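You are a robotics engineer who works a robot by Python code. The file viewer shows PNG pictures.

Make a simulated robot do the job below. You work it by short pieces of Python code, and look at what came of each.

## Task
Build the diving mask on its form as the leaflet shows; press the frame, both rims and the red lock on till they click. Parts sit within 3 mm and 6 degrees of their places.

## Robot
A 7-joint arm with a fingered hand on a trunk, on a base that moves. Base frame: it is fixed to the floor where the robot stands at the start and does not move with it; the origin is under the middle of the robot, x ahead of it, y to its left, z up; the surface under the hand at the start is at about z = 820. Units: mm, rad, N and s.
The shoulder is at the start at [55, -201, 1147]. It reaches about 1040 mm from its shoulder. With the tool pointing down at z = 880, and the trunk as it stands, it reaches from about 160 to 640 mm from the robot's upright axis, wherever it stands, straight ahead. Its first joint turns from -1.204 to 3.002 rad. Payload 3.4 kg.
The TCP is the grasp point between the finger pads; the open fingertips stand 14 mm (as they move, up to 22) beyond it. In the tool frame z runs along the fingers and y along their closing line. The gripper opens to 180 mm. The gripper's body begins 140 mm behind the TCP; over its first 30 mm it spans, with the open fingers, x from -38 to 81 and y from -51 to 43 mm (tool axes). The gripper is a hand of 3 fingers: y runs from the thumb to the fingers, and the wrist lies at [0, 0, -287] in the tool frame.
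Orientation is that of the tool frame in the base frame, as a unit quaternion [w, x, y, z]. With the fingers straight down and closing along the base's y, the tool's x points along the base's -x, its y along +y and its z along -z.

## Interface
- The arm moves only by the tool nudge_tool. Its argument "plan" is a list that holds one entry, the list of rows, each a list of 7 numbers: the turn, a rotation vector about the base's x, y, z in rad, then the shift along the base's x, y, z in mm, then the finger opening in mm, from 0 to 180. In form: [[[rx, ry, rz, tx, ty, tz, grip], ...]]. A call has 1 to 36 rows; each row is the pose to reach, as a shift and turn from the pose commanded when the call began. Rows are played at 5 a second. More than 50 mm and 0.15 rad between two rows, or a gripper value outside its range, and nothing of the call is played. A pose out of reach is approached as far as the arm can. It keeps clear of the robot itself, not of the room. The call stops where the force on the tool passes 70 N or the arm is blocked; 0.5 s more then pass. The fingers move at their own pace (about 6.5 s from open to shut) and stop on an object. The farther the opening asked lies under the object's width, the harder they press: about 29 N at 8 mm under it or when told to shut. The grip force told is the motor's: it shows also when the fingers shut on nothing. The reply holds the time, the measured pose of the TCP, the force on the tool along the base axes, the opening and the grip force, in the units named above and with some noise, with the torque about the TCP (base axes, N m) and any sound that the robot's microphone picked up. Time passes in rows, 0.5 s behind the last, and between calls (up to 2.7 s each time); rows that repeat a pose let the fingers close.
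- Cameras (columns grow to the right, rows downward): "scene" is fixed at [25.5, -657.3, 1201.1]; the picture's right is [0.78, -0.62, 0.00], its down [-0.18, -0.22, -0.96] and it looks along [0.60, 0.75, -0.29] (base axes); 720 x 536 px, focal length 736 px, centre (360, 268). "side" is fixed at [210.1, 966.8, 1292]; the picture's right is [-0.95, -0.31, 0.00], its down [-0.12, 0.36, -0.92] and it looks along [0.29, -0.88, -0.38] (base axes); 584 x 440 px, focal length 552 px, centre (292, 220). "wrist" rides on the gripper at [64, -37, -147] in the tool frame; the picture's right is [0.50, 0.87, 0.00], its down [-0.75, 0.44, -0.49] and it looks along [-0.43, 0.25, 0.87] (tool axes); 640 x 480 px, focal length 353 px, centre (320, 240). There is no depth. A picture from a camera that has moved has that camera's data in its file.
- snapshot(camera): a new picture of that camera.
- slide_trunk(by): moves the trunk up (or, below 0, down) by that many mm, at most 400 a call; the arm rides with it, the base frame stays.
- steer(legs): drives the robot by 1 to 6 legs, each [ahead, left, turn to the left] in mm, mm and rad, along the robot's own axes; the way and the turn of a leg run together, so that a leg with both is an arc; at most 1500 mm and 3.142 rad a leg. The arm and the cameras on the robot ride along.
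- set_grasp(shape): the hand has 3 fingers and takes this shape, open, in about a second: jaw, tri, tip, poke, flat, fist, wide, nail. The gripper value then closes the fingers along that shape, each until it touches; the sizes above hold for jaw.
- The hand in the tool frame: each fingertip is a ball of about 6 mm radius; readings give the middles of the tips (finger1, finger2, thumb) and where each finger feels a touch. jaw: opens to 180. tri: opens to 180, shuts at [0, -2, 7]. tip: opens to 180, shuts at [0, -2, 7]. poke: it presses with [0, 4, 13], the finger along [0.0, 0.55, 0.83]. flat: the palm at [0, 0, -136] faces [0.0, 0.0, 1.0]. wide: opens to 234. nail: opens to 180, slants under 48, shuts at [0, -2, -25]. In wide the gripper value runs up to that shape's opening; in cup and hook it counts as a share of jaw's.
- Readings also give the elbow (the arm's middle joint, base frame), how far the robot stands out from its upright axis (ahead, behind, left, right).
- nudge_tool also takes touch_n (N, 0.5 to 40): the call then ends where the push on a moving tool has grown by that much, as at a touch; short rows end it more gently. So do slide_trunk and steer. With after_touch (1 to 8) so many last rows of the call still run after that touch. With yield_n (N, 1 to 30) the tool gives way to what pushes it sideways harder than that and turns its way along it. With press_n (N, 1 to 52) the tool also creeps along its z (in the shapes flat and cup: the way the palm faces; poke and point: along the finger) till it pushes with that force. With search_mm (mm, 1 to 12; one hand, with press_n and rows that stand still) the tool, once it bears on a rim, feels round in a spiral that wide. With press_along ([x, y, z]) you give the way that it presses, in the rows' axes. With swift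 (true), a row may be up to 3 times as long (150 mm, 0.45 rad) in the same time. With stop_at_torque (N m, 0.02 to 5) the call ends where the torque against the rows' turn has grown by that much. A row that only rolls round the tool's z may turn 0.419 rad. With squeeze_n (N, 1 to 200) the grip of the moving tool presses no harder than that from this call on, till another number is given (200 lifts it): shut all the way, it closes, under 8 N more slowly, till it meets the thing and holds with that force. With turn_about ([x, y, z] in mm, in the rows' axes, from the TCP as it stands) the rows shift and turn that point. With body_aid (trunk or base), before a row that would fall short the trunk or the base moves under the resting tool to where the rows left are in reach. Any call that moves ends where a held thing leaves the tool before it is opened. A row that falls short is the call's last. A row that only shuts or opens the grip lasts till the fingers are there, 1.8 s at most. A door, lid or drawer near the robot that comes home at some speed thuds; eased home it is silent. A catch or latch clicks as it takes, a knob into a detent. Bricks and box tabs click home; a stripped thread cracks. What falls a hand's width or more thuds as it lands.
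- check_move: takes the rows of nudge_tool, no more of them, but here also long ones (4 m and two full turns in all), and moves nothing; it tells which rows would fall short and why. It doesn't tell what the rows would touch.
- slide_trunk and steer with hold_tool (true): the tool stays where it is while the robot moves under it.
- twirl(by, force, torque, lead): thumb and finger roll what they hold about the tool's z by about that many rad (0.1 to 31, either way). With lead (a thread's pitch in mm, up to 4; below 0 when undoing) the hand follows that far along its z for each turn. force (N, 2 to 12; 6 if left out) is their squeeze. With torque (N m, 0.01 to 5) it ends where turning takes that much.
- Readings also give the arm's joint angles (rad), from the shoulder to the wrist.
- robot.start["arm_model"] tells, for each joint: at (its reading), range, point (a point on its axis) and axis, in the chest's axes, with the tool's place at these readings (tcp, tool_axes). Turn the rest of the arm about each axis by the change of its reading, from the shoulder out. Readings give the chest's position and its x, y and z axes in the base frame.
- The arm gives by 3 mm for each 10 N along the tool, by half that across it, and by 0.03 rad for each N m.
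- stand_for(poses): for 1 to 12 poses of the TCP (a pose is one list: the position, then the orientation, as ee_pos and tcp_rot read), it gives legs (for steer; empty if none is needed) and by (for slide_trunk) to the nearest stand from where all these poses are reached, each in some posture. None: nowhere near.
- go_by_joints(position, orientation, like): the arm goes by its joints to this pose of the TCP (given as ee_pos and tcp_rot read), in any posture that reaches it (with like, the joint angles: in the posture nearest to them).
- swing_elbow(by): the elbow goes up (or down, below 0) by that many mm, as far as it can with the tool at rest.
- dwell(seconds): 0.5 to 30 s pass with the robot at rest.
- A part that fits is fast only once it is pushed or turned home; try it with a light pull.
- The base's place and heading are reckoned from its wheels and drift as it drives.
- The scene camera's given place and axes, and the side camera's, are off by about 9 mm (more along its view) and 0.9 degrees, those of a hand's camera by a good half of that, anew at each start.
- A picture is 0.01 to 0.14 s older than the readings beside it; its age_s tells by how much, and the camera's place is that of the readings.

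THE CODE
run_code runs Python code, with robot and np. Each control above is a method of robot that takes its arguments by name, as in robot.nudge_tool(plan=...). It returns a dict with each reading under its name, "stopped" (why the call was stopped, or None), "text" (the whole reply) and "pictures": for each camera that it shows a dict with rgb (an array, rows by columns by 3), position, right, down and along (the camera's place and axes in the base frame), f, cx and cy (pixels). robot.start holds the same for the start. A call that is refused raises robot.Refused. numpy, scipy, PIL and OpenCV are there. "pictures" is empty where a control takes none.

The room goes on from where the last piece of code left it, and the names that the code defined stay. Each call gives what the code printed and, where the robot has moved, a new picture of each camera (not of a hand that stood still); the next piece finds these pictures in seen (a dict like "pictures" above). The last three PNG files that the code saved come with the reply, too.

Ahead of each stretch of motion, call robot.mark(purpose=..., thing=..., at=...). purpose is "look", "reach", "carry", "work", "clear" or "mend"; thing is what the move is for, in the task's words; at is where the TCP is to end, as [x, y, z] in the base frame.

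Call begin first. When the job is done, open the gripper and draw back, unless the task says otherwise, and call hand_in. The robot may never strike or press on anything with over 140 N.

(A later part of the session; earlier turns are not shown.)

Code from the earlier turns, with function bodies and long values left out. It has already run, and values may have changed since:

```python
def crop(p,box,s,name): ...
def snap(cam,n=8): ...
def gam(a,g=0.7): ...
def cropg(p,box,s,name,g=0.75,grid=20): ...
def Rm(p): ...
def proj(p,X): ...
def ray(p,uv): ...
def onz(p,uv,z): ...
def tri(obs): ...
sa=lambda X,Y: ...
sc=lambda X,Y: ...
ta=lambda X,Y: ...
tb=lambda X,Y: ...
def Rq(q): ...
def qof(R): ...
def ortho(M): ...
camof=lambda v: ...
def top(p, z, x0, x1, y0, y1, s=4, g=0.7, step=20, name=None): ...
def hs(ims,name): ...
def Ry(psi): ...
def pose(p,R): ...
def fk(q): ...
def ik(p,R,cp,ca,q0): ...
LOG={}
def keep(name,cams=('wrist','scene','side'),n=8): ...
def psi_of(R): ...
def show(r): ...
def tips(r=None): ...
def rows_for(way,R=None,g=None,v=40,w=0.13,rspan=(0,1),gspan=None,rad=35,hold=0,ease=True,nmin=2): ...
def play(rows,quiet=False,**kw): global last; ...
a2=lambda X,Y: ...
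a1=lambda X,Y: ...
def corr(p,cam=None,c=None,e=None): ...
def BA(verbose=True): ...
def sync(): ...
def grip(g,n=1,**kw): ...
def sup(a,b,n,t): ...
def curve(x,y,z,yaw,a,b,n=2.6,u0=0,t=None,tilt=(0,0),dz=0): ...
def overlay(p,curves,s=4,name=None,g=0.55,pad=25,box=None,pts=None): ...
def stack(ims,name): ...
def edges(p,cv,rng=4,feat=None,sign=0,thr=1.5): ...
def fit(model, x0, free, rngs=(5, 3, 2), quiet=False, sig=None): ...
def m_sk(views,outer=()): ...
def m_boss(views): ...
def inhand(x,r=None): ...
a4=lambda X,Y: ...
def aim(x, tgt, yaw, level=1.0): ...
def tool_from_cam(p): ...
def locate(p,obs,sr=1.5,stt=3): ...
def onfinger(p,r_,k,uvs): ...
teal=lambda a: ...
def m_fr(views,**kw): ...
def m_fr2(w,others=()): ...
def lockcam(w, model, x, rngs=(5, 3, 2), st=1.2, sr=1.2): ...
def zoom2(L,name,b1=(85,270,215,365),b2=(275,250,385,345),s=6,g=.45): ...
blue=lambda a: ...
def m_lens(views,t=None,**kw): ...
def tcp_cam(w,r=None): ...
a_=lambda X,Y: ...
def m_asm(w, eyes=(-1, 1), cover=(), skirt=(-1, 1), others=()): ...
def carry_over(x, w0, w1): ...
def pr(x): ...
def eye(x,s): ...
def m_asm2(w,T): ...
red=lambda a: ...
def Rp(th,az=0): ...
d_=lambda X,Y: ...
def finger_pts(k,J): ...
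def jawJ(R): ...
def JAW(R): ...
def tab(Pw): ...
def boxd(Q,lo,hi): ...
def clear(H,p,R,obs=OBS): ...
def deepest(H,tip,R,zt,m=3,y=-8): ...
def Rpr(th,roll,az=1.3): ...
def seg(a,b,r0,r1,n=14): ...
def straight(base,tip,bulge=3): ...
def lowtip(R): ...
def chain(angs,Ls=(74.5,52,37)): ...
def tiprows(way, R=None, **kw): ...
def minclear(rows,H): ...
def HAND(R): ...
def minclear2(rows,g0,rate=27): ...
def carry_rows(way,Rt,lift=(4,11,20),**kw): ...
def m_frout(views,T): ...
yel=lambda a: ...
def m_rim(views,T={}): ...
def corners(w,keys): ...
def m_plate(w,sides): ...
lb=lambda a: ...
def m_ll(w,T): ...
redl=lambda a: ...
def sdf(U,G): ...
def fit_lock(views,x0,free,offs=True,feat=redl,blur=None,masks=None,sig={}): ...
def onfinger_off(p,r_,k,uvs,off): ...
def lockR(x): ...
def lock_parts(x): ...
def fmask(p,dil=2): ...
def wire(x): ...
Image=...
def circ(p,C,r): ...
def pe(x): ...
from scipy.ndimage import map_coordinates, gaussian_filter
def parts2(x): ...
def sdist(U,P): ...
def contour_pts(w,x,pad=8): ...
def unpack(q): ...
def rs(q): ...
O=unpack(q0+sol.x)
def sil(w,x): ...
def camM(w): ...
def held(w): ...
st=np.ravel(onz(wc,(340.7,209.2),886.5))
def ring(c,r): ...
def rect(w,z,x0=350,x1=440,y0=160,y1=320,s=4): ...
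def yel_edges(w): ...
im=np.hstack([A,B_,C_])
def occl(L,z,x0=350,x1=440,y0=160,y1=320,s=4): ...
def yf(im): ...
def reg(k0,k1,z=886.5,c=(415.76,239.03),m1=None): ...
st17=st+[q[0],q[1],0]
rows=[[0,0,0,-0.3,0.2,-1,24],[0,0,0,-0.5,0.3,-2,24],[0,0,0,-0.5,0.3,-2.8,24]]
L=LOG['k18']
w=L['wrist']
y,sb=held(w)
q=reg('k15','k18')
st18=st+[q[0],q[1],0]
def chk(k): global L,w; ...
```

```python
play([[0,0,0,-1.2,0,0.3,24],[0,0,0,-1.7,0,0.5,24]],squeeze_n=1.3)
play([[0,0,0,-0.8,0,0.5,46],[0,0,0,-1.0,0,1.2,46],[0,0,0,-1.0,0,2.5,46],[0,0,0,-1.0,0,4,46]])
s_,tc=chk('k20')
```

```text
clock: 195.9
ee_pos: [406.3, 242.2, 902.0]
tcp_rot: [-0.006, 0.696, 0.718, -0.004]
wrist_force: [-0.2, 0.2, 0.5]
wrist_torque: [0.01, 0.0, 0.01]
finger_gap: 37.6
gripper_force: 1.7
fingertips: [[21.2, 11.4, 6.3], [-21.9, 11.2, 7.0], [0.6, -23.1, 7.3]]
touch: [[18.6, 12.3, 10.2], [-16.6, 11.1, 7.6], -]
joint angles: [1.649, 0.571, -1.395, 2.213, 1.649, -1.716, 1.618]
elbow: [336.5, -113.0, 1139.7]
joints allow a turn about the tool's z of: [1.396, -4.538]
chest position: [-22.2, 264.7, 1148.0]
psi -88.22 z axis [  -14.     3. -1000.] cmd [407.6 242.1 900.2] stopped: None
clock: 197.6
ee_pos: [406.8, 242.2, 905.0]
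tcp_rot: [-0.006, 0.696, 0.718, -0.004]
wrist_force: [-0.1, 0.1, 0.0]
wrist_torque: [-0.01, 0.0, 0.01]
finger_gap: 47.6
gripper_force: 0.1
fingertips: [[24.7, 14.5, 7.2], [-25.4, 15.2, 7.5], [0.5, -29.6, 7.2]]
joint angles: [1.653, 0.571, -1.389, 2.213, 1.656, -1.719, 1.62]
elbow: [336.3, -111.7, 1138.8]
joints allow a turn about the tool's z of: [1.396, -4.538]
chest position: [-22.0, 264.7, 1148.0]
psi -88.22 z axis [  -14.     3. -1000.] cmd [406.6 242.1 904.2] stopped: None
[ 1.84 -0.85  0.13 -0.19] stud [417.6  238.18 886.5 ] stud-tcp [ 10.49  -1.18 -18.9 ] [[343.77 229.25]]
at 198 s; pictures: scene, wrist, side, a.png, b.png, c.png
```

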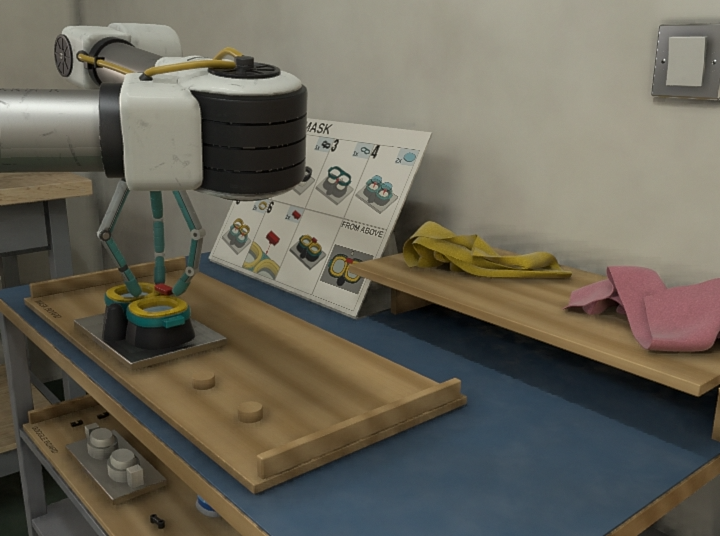

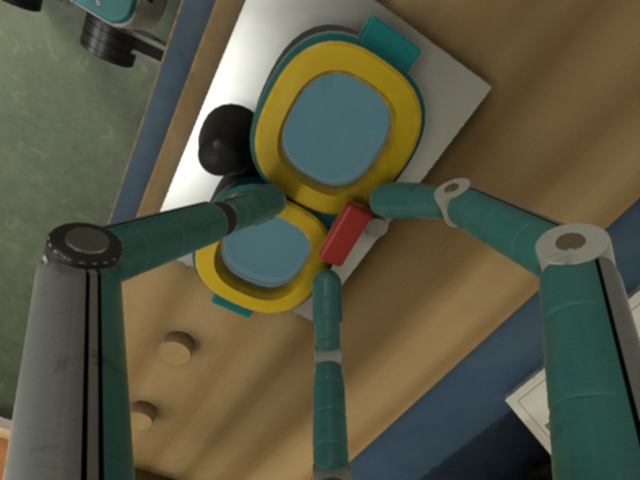

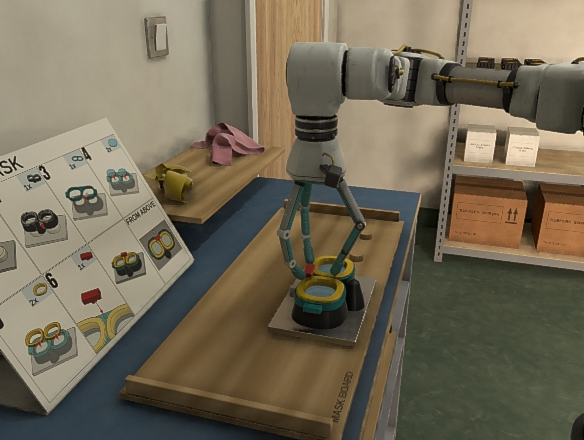

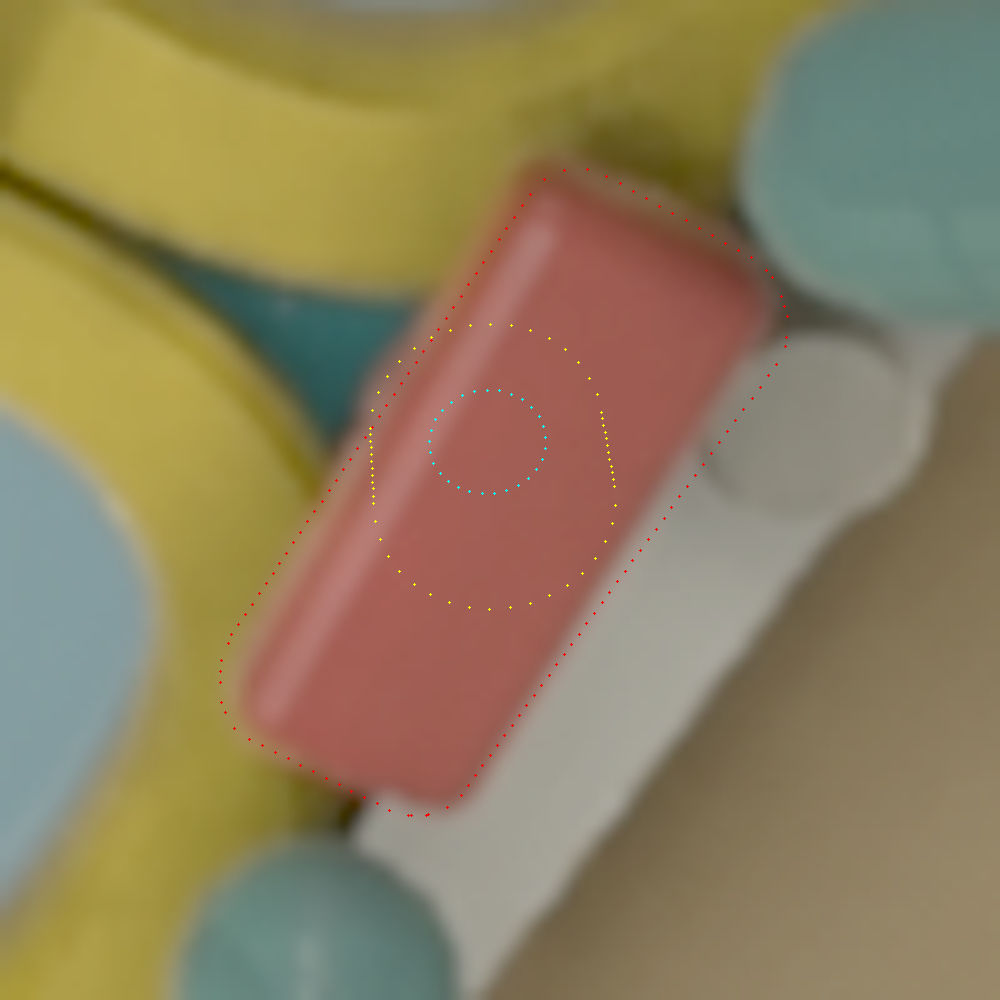

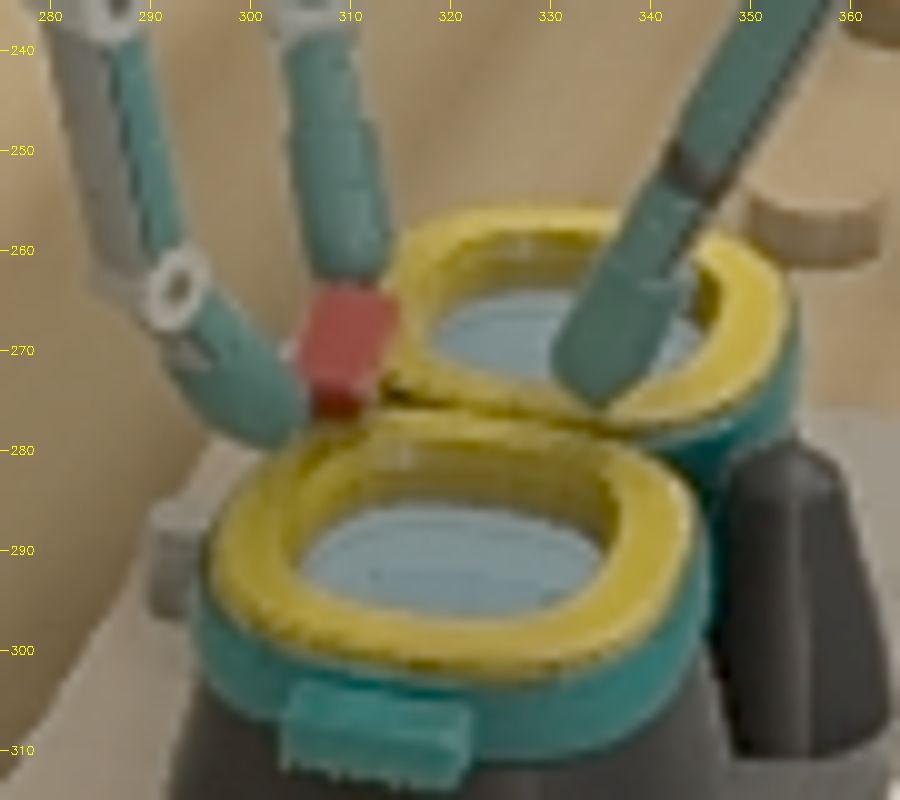

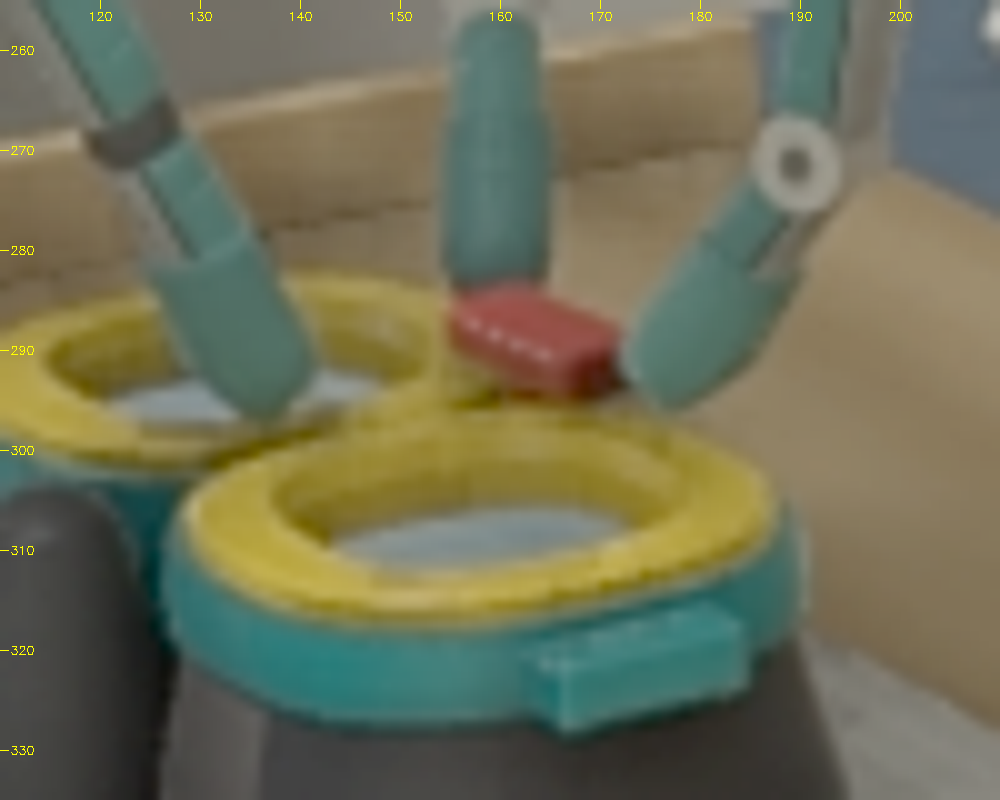

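```python
def lock_yaw(w,c,z=894.5,name=None):
    s=8; x0,y0=c[0]-16,c[1]-24
    im=rect(w,z,x0,x0+32,y0,y0+48,s)
    f=gaussian_filter(im[...,0]-im[...,1],2); lum=gaussian_filter(im[...,2],2)
    ys=np.arange(13,36,1.0); Ls=[];Rs=[];Hs=[]
    for yy in ys:
        r=f[int(yy*s)]; thr=(np.percentile(r,85)+np.percentile(r,15))/2; i=np.nonzero(r>thr)[0]
        Ls.append(i[0]/s); Rs.append(i[-1]/s)
        seg=lum[int(yy*s),i[0]+12:i[0]+50]; Hs.append((i[0]+12+np.argmax(seg))/s)
    out=[90-np.degrees(np.arctan(np.polyfit(ys,v,1)[0])) for v in (Ls,Rs,Hs)]
    col=f[:,int(16*s)]; thr=(np.percentile(col,70)+np.percentile(col,8))/2; j=np.nonzero(col>thr)[0]
    print('yaw L,R,highlight',np.round(out,1),'x edges',np.mean(Ls)-16,np.mean(Rs)-16,'y ends',j[0]/s-24,j[-1]/s-24)
    if name: Image.fromarray((255*(np.clip(im,0,255)/255)**0.6).astype(np.uint8)[::-1]).resize((512,768)).save(name)
    return out
def mask_yaw(w):
    im=rect(w,886.0,350,440,160,320,4); f=yf(im)
    o=[]
    for yc in (276.5,201.5):
        e=[]
        for yy in np.arange(yc-6,yc+6.1,1):
            r=f[int((yy-160)*4)]; i=np.nonzero(r>0.125)[0][-1]; e.append(350+(i+(r[i]-0.125)/(r[i]-r[i+1]))/4)
        o.append(np.mean(e))
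    print('rim brow edges',o,'yaw',90-np.degrees(np.arctan((o[0]-o[1])/75)))
for k,c in [('k15',(421,224)),('k19',(417.95,238.76)),('k20',s_)]:
    print(k)
    if k!='k15': lock_yaw(LOG[k]['wrist'],c,name='a.png' if k=='k20' else None)
    mask_yaw(LOG[k]['wrist'])
im=rect(LOG['k20']['wrist'],887,345,445,155,325,6); Image.fromarray((255*(np.clip(im,0,255)/255)**0.6).astype(np.uint8)[::-1]).save('b.png')
```

```text
k15
Traceback (most recent call last):
  File "code122", line 27, in <module>
    mask_yaw(LOG[k]['wrist'])
    ~~~~~~~~^^^^^^^^^^^^^^^^^
  File "code122", line 21, in mask_yaw
    r=f[int((yy-160)*4)]; i=np.nonzero(r>0.125)[0][-1]; e.append(350+(i+(r[i]-0.125)/(r[i]-r[i+1]))/4)
                                                                                           ~^^^^^
IndexError: index 360 is out of bounds for axis 0 with size 360
at 198 s; pictures: none, as the robot has not moved
```

```python
def mask_yaw(w):
    im=rect(w,886.0,350,440,160,320,4); f=yf(im)
    o=[]
    for yc in (276.5,201.5):
        e=[]
        for yy in np.arange(yc-6,yc+6.1,1):
            r=f[int((yy-160)*4)]; i=268+np.argmax(r[268:]<0.14)-1; e.append(350+(i+(r[i]-0.14)/(r[i]-r[i+1]))/4)
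        o.append(np.median(e))
    print('rim brow edges',np.round(o,2),'yaw',90-np.degrees(np.arctan((o[0]-o[1])/75)))
for k,c in [('k15',(421,224)),('k19',(417.95,238.76)),('k20',s_)]:
    print(k)
    if k!='k15': lock_yaw(LOG[k]['wrist'],c,name='a.png' if k=='k20' else None)
    mask_yaw(LOG[k]['wrist'])
im=rect(LOG['k20']['wrist'],887,345,445,155,325,6); Image.fromarray((255*(np.clip(im,0,255)/255)**0.6).astype(np.uint8)[::-1]).save('b.png')
```

```text
k15
rim brow edges [422.05 419.36] yaw 87.94516802114414
k19
yaw L,R,highlight [92.  91.5 91.5] x edges -7.559782608695652 7.108695652173914 y ends -18.0 15.25
rim brow edges [424.37 420.2 ] yaw 86.81782757716081
k20
yaw L,R,highlight [95.7 95.4 95.8] x edges -8.03804347826087 6.559782608695652 y ends -17.5 17.0
rim brow edges [423.99 420.88] yaw 87.61983179689452
at 198 s; pictures: a.png, b.png
```

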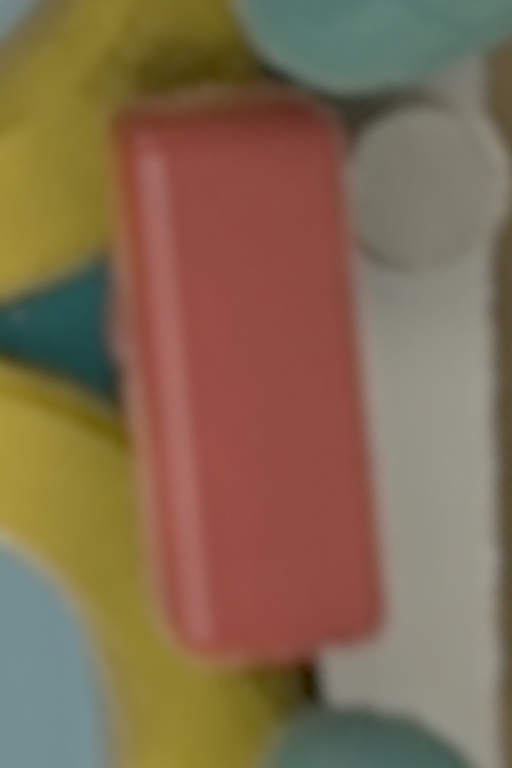

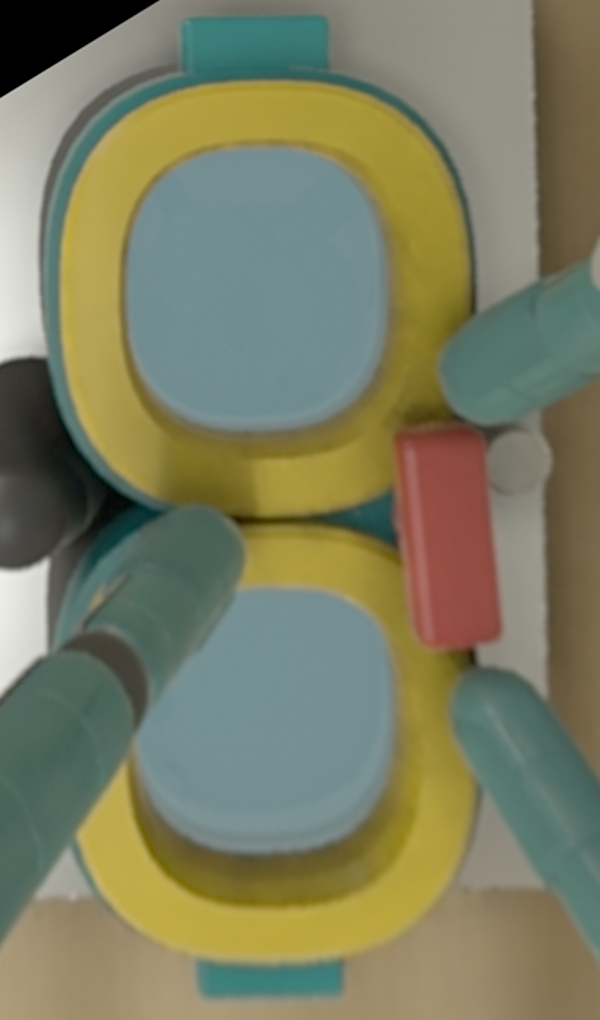

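```python
d=np.array([3.2,-1.2]); dy=np.radians(3.8)
robot.mark(purpose='work',thing='red lock',at=[410.0,241.4,909.5])
seq=[(0,3.5,46),(0.1,8,46),(0.3,11,14),(0.5,11.5,14),(0.7,11.5,14),(0.85,11.3,14),(0.95,11,14),(1,10.6,14),(1,10.2,14),(1,9.8,14),(1,9.2,14),(1,8.2,14),(1,7,14),(1,6.1,14),(1,5.6,14)]
rows=[[0,-0.011*s,float(dy*s),float(d[0]*s),float(d[1]*s),z,g] for s,z,g in seq]
play(rows,squeeze_n=200)
s_,tc=chk('k21')
```

```text
clock: 200.8
ee_pos: [406.8, 239.5, 911.0]
tcp_rot: [-0.001, 0.674, 0.739, -0.003]
wrist_force: [0.7, -0.1, 1.0]
wrist_torque: [0.0, -0.06, 0.01]
finger_gap: 13.8
gripper_force: 0.2
fingertips: [[11.4, 6.4, 7.1], [-12.1, 6.9, 6.6], [-0.4, -12.0, 8.3]]
touch: [[9.4, 8.8, 14.1], [-10.4, 8.6, 13.8], -]
joint angles: [1.66, 0.571, -1.381, 2.217, 1.658, -1.731, 1.559]
elbow: [333.0, -111.3, 1144.2]
joints allow a turn about the tool's z of: [1.396, -4.538]
chest position: [-22.0, 264.7, 1148.0]
psi -84.73 z axis [   -6.    -3. -1000.] cmd [409.8 240.9 909.8] stopped: None
[ 1.16  0.01 -0.59 -0.1 ] stud [416.91 239.03 886.5 ] stud-tcp [  8.64   1.33 -24.46] [[341.   220.11]]
at 201 s; pictures: scene, wrist, side, a.png, b.png, c.png
```

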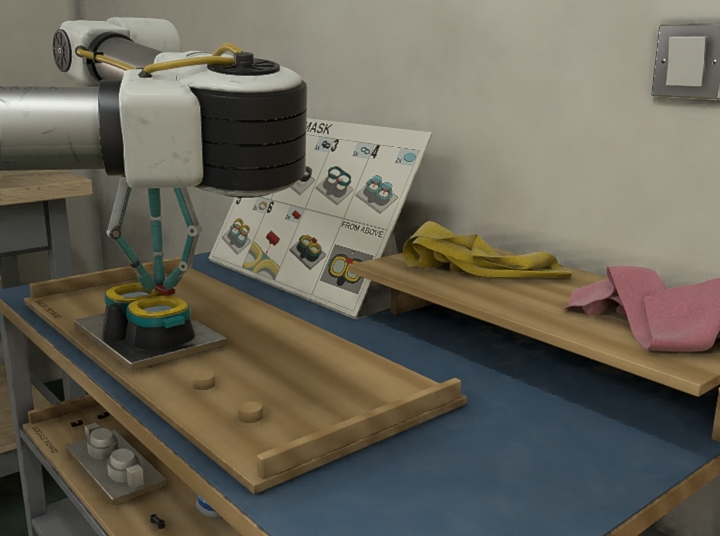

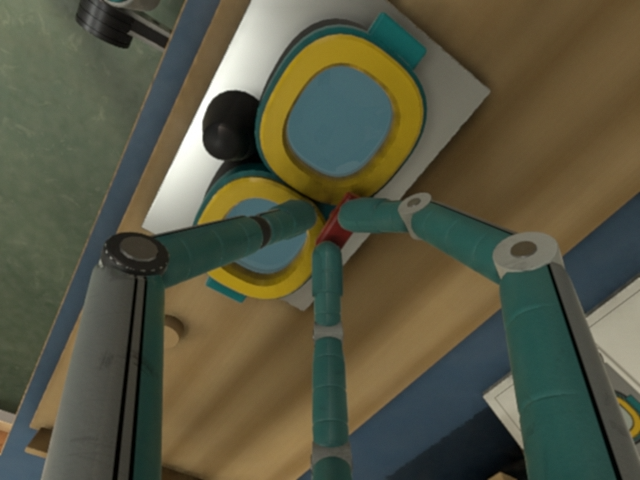

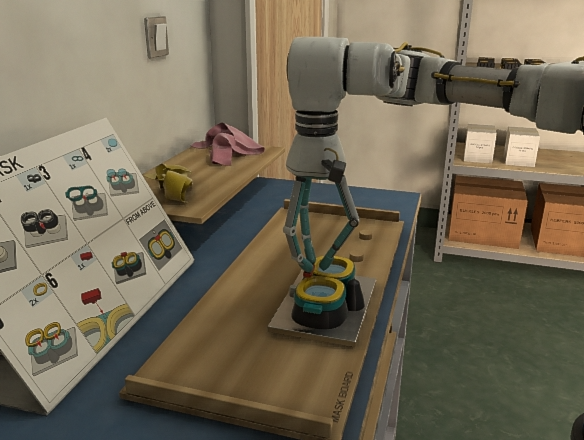

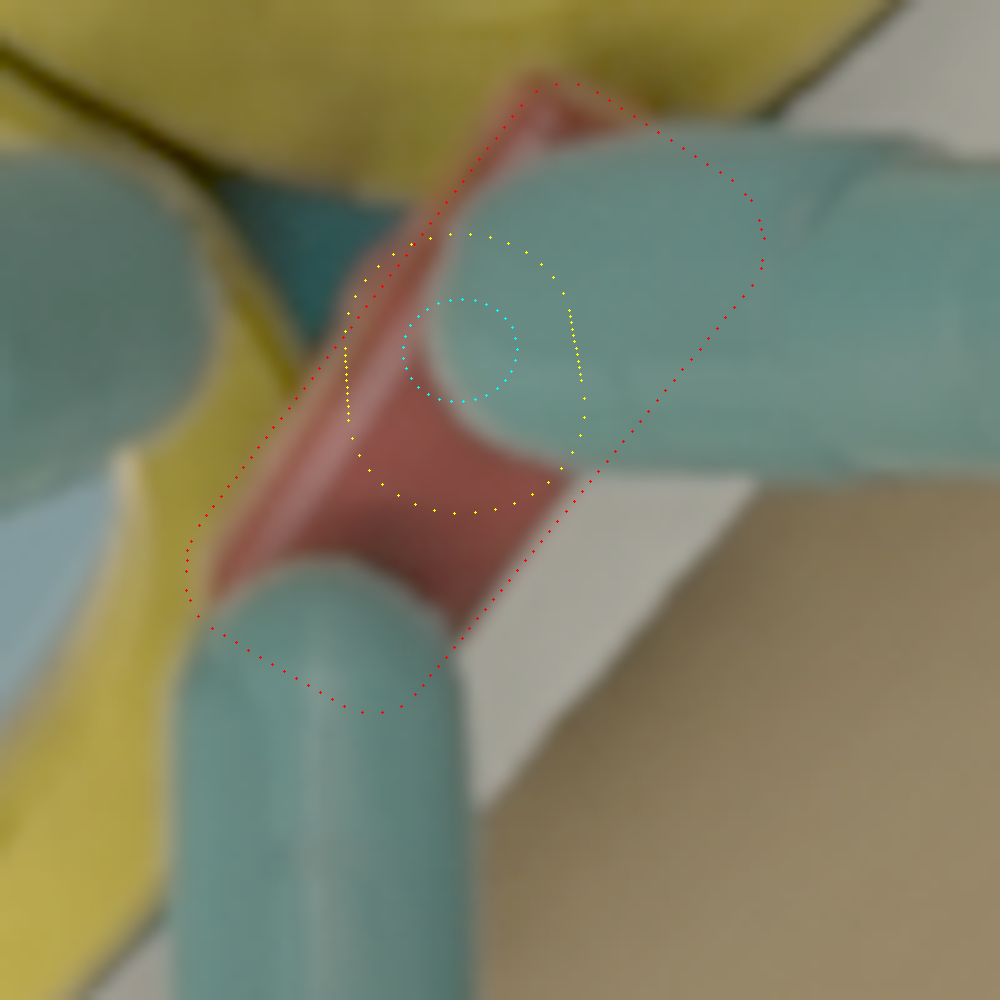

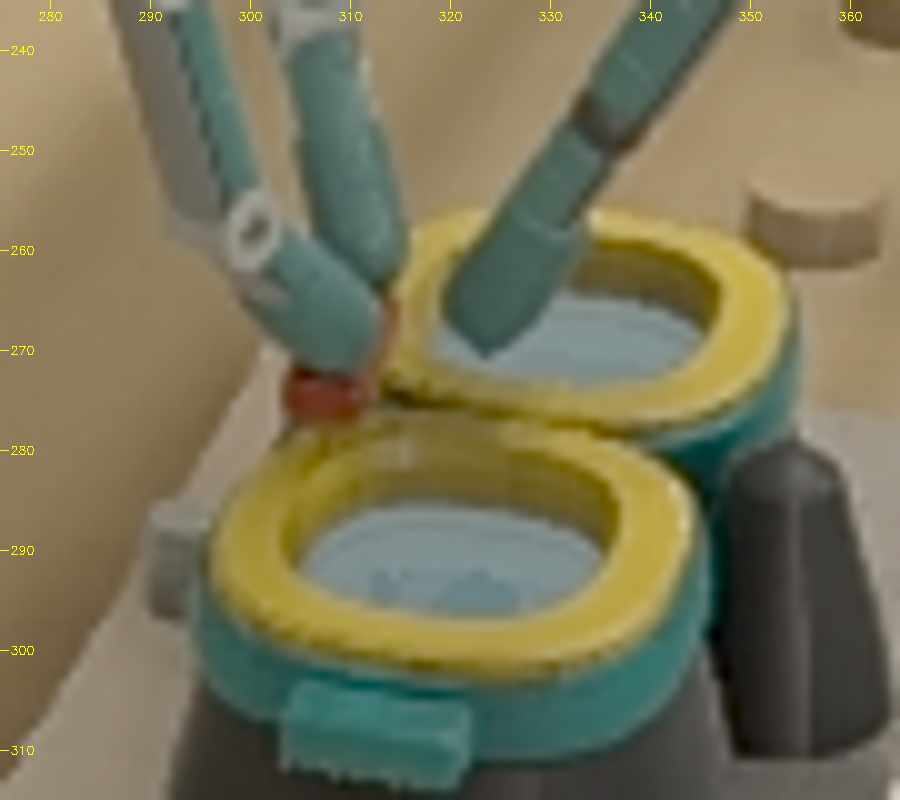

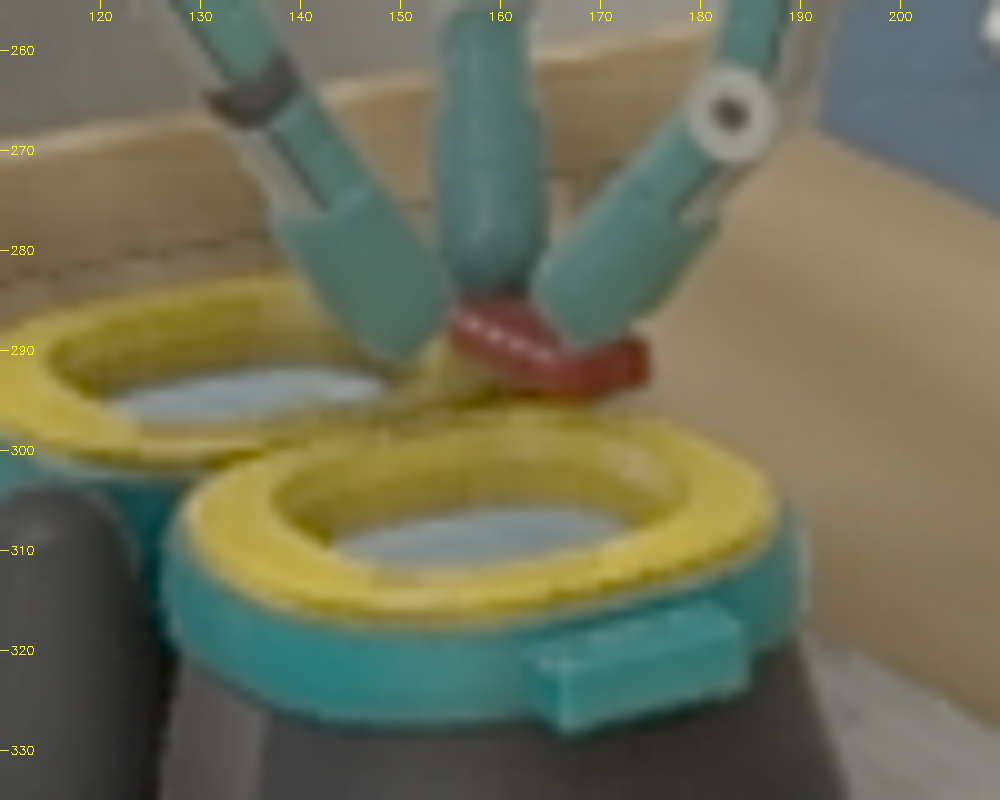

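```python
dy=np.radians(-4.9)
rows=[[0,0,float(dy*s),0.2*s,0.72*s,-0.5,14] for s in (0.1,0.35,0.65,0.9,1)]
play(rows)
s_,tc=chk('k22')
def hl_yaw(w,c,z=894.5,y0=13,y1=27,name=None):
    s=8; im=rect(w,z,c[0]-16,c[0]+16,c[1]-24,c[1]+24,s)
    f=gaussian_filter(im[...,0]-im[...,1],2)
    ys=np.r_[np.arange(11,19,1.0),np.arange(33,39,1.0)]; Ls=[]
    for yy in ys:
        r=f[int(yy*s)]; thr=(r[:40].mean()+r[40:110].max())/2; Ls.append((40+np.argmax(r[40:]>thr))/s)
    print('left-edge yaw',90-np.degrees(np.arctan(np.polyfit(ys,Ls,1)[0])),np.mean(Ls)-16)
    return (255*(np.clip(im,0,255)/255)**0.6).astype(np.uint8)[::-1]
ims=[hl_yaw(LOG[k]['wrist'],c)[:384,:256] for k,c in [('k20',(417.6,238.18)),('k21',(416.91,239.03)),('k22',s_)]]
Image.fromarray(np.hstack(ims)).resize((1536,768)).save('b.png')
```

```text
clock: 202.4
ee_pos: [408.1, 241.4, 911.2]
tcp_rot: [0.001, 0.703, 0.712, -0.002]
wrist_force: [-0.1, -0.4, 0.2]
wrist_torque: [0.03, -0.02, -0.01]
finger_gap: 12.5
gripper_force: 0.0
fingertips: [[13.1, 7.5, 7.8], [-12.5, 7.2, 8.1], [-0.4, -12.0, 8.3]]
joint angles: [1.662, 0.565, -1.384, 2.215, 1.653, -1.731, 1.642]
elbow: [338.1, -110.7, 1141.6]
joints allow a turn about the tool's z of: [1.396, -4.538]
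chest position: [-22.1, 264.6, 1148.0]
heard: snap
psi -89.27 z axis [   -1.    -4. -1000.] cmd [410.   241.62 909.3 ] stopped: None
[ 1.46  0.01 -0.44  0.02] stud [417.22 239.04 886.5 ] stud-tcp [  8.4   -0.41 -23.92] [[339.29 221.13]]
left-edge yaw 95.05920939291973 -7.6607142857142865
left-edge yaw 94.17629200504209 -8.232142857142858
left-edge yaw 92.24110291364832 -8.946428571428571
at 202 s; pictures: scene, wrist, side, a.png, c.png, b.png
```

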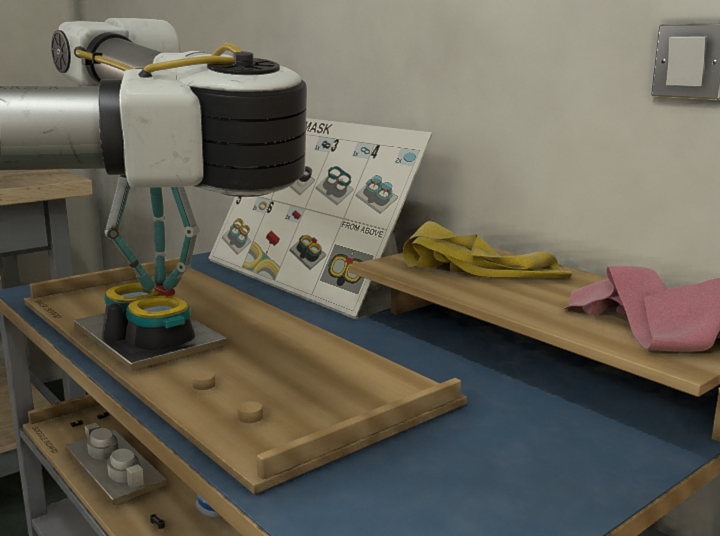

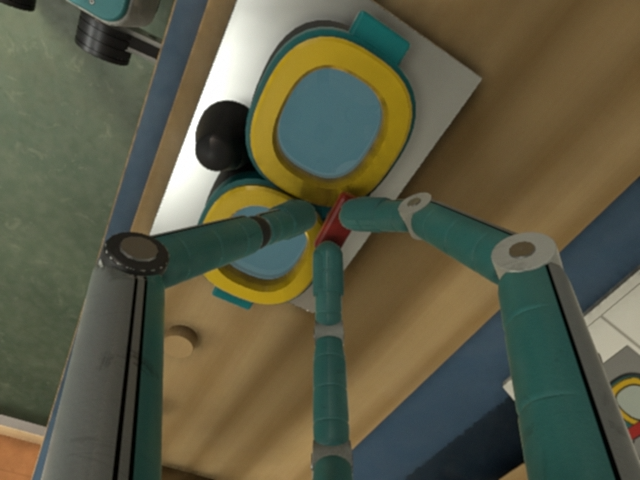

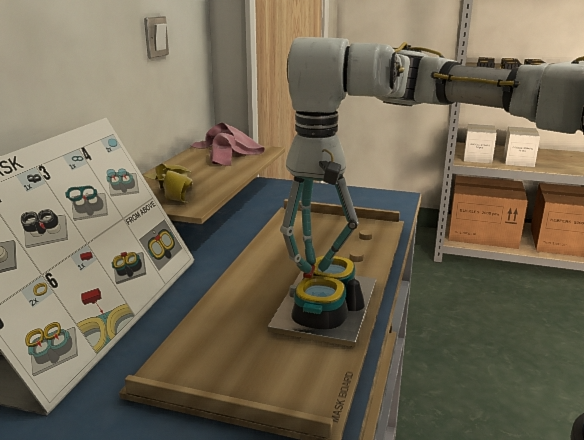

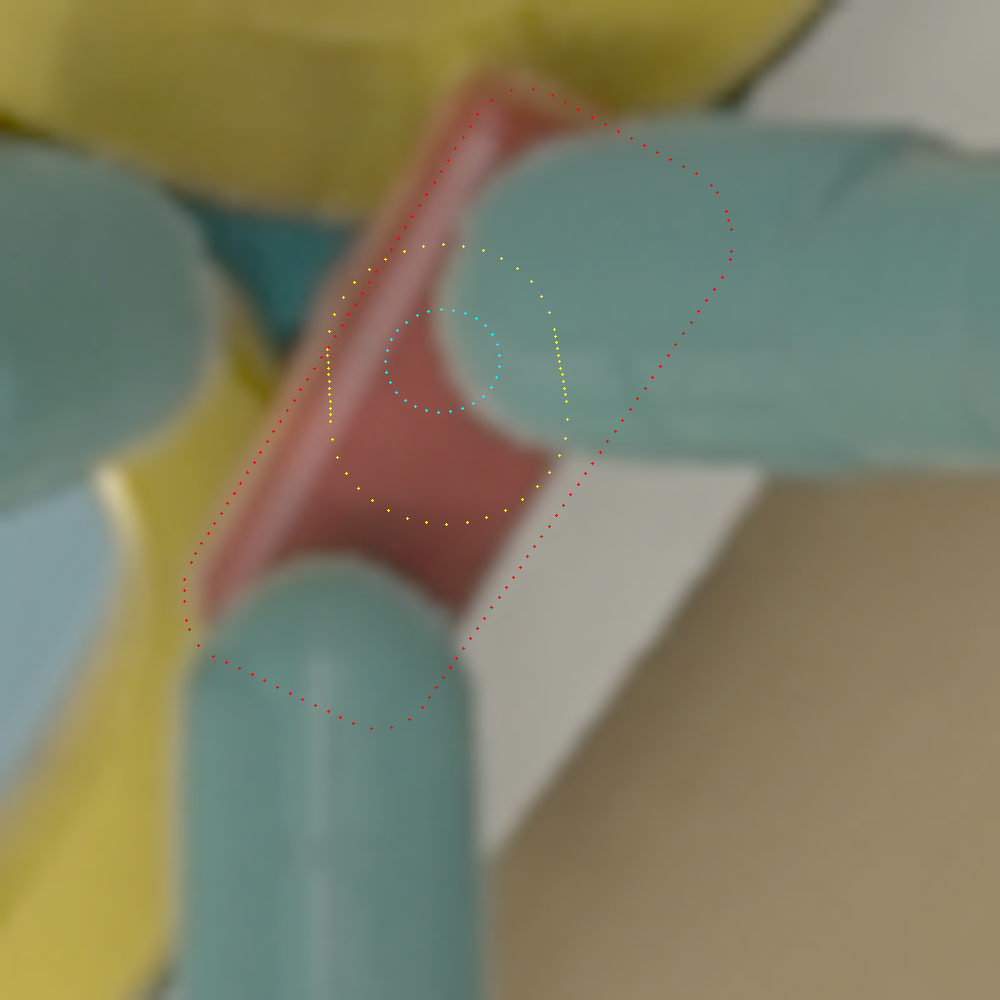

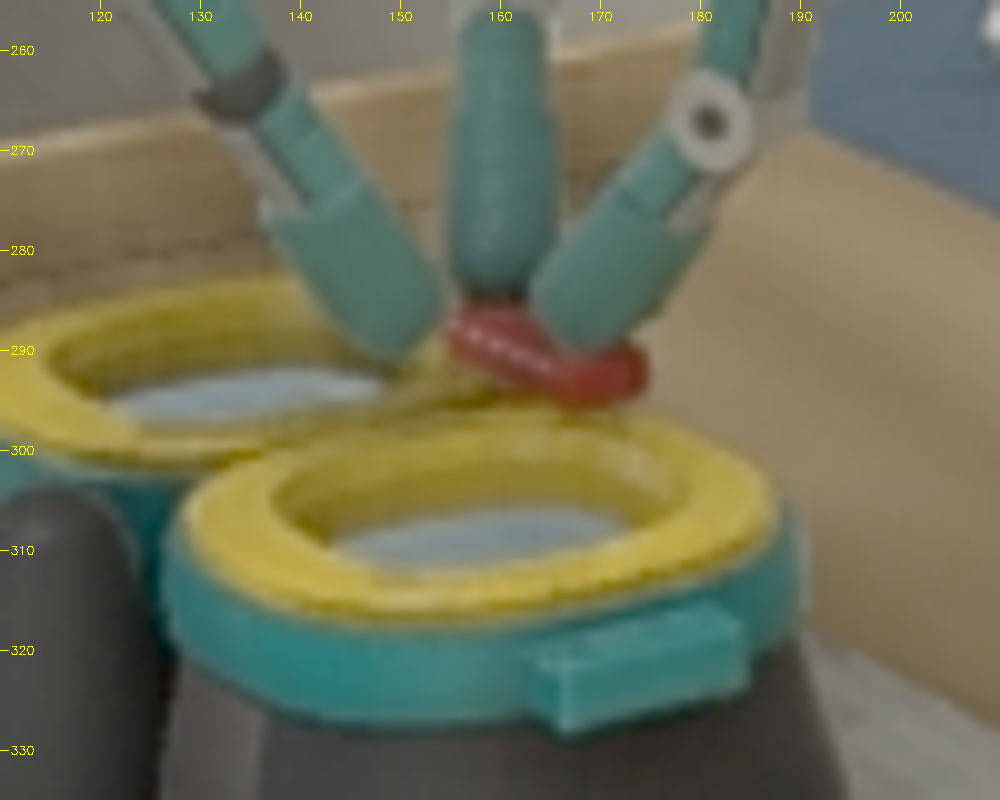

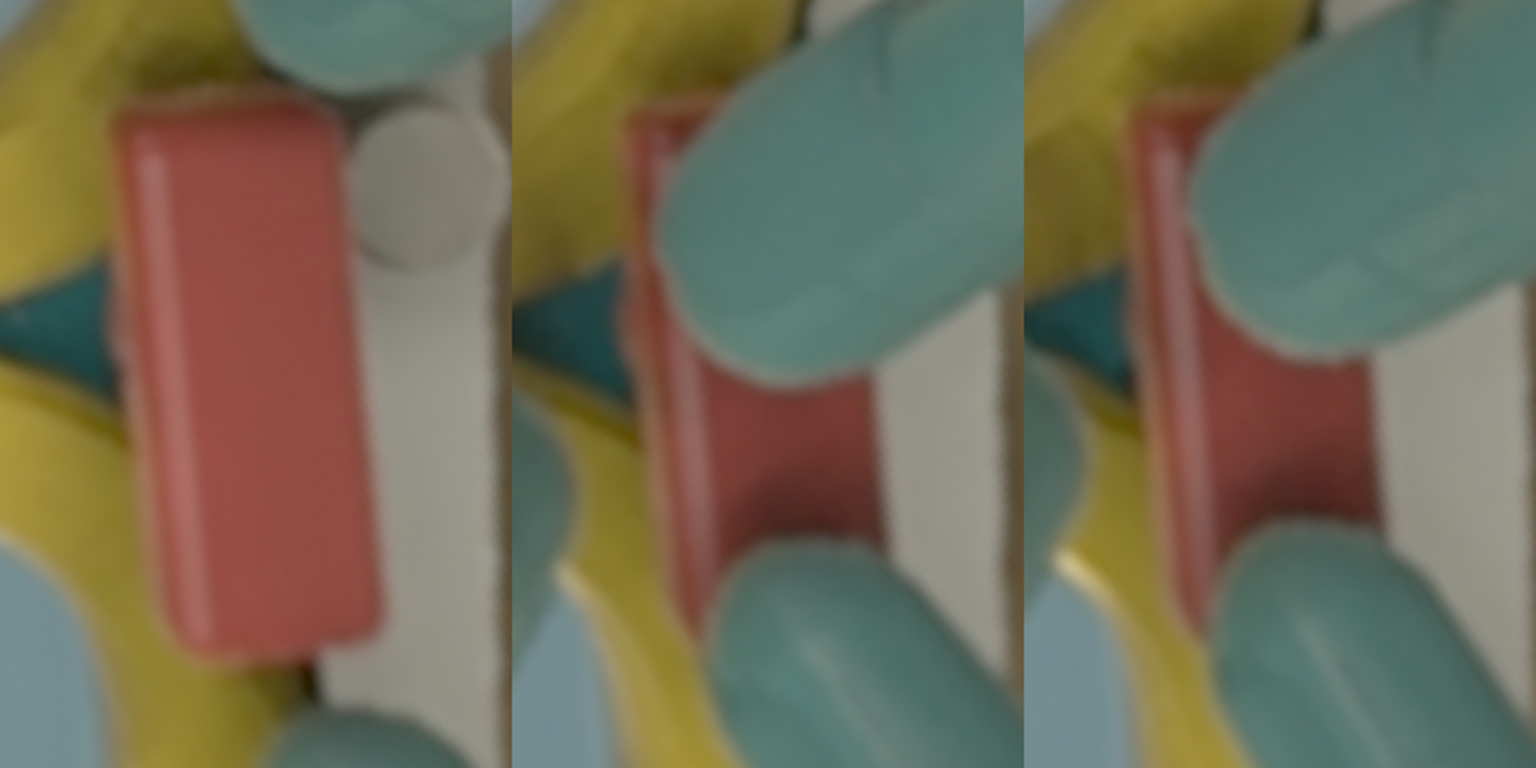

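```python
dy=np.radians(-5.0)
rows=[[0,0,0,0,0,-1.5,14],[0,0,0,0,0,-3.3,14],[0,0,0,0,0,-4.8,14]]+[[0,0,float(dy*s),0,0.7*s,-5.2,14] for s in (0.1,0.35,0.65,0.9,1)]
play(rows)
s_,tc=chk('k23')
ims=[hl_yaw(LOG[k]['wrist'],c)[:384,:256] for k,c in [('k20',(417.6,238.18)),('k22',(417.22,239.04)),('k23',s_)]]
Image.fromarray(np.hstack(ims)).resize((1536,768)).save('b.png')
```

```text
clock: 204.5
ee_pos: [409.2, 241.7, 910.4]
tcp_rot: [-0.001, 0.732, 0.682, 0.0]
wrist_force: [0.2, -1.5, 12.3]
wrist_torque: [-0.12, -0.05, 0.01]
finger_gap: 11.4
gripper_force: 0.0
fingertips: [[10.6, 5.5, 7.3], [-10.6, 7.3, 8.4], [-0.4, -12.0, 8.3]]
touch: [[10.0, 4.7, 15.2], [-11.4, 7.2, 14.7], -]
joint angles: [1.658, 0.565, -1.384, 2.208, 1.651, -1.728, 1.721]
elbow: [334.8, -110.5, 1142.8]
joints allow a turn about the tool's z of: [1.222, -4.712]
chest position: [-23.8, 264.9, 1148.6]
psi -94.05 z axis [   -1.     1. -1000.] cmd [410.   242.32 904.1 ] stopped: None
[ 1.02 -0.17  0.27  0.  ] stud [416.78 238.86 886.5 ] stud-tcp [  7.64  -1.82 -24.56] [[337.9  220.76]]
left-edge yaw 95.05920939291973 -7.6607142857142865
left-edge yaw 92.29343111858506 -8.955357142857142
left-edge yaw 92.26612991850926 -9.044642857142858
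at 205 s; pictures: scene, wrist, side, a.png, c.png, b.png
```

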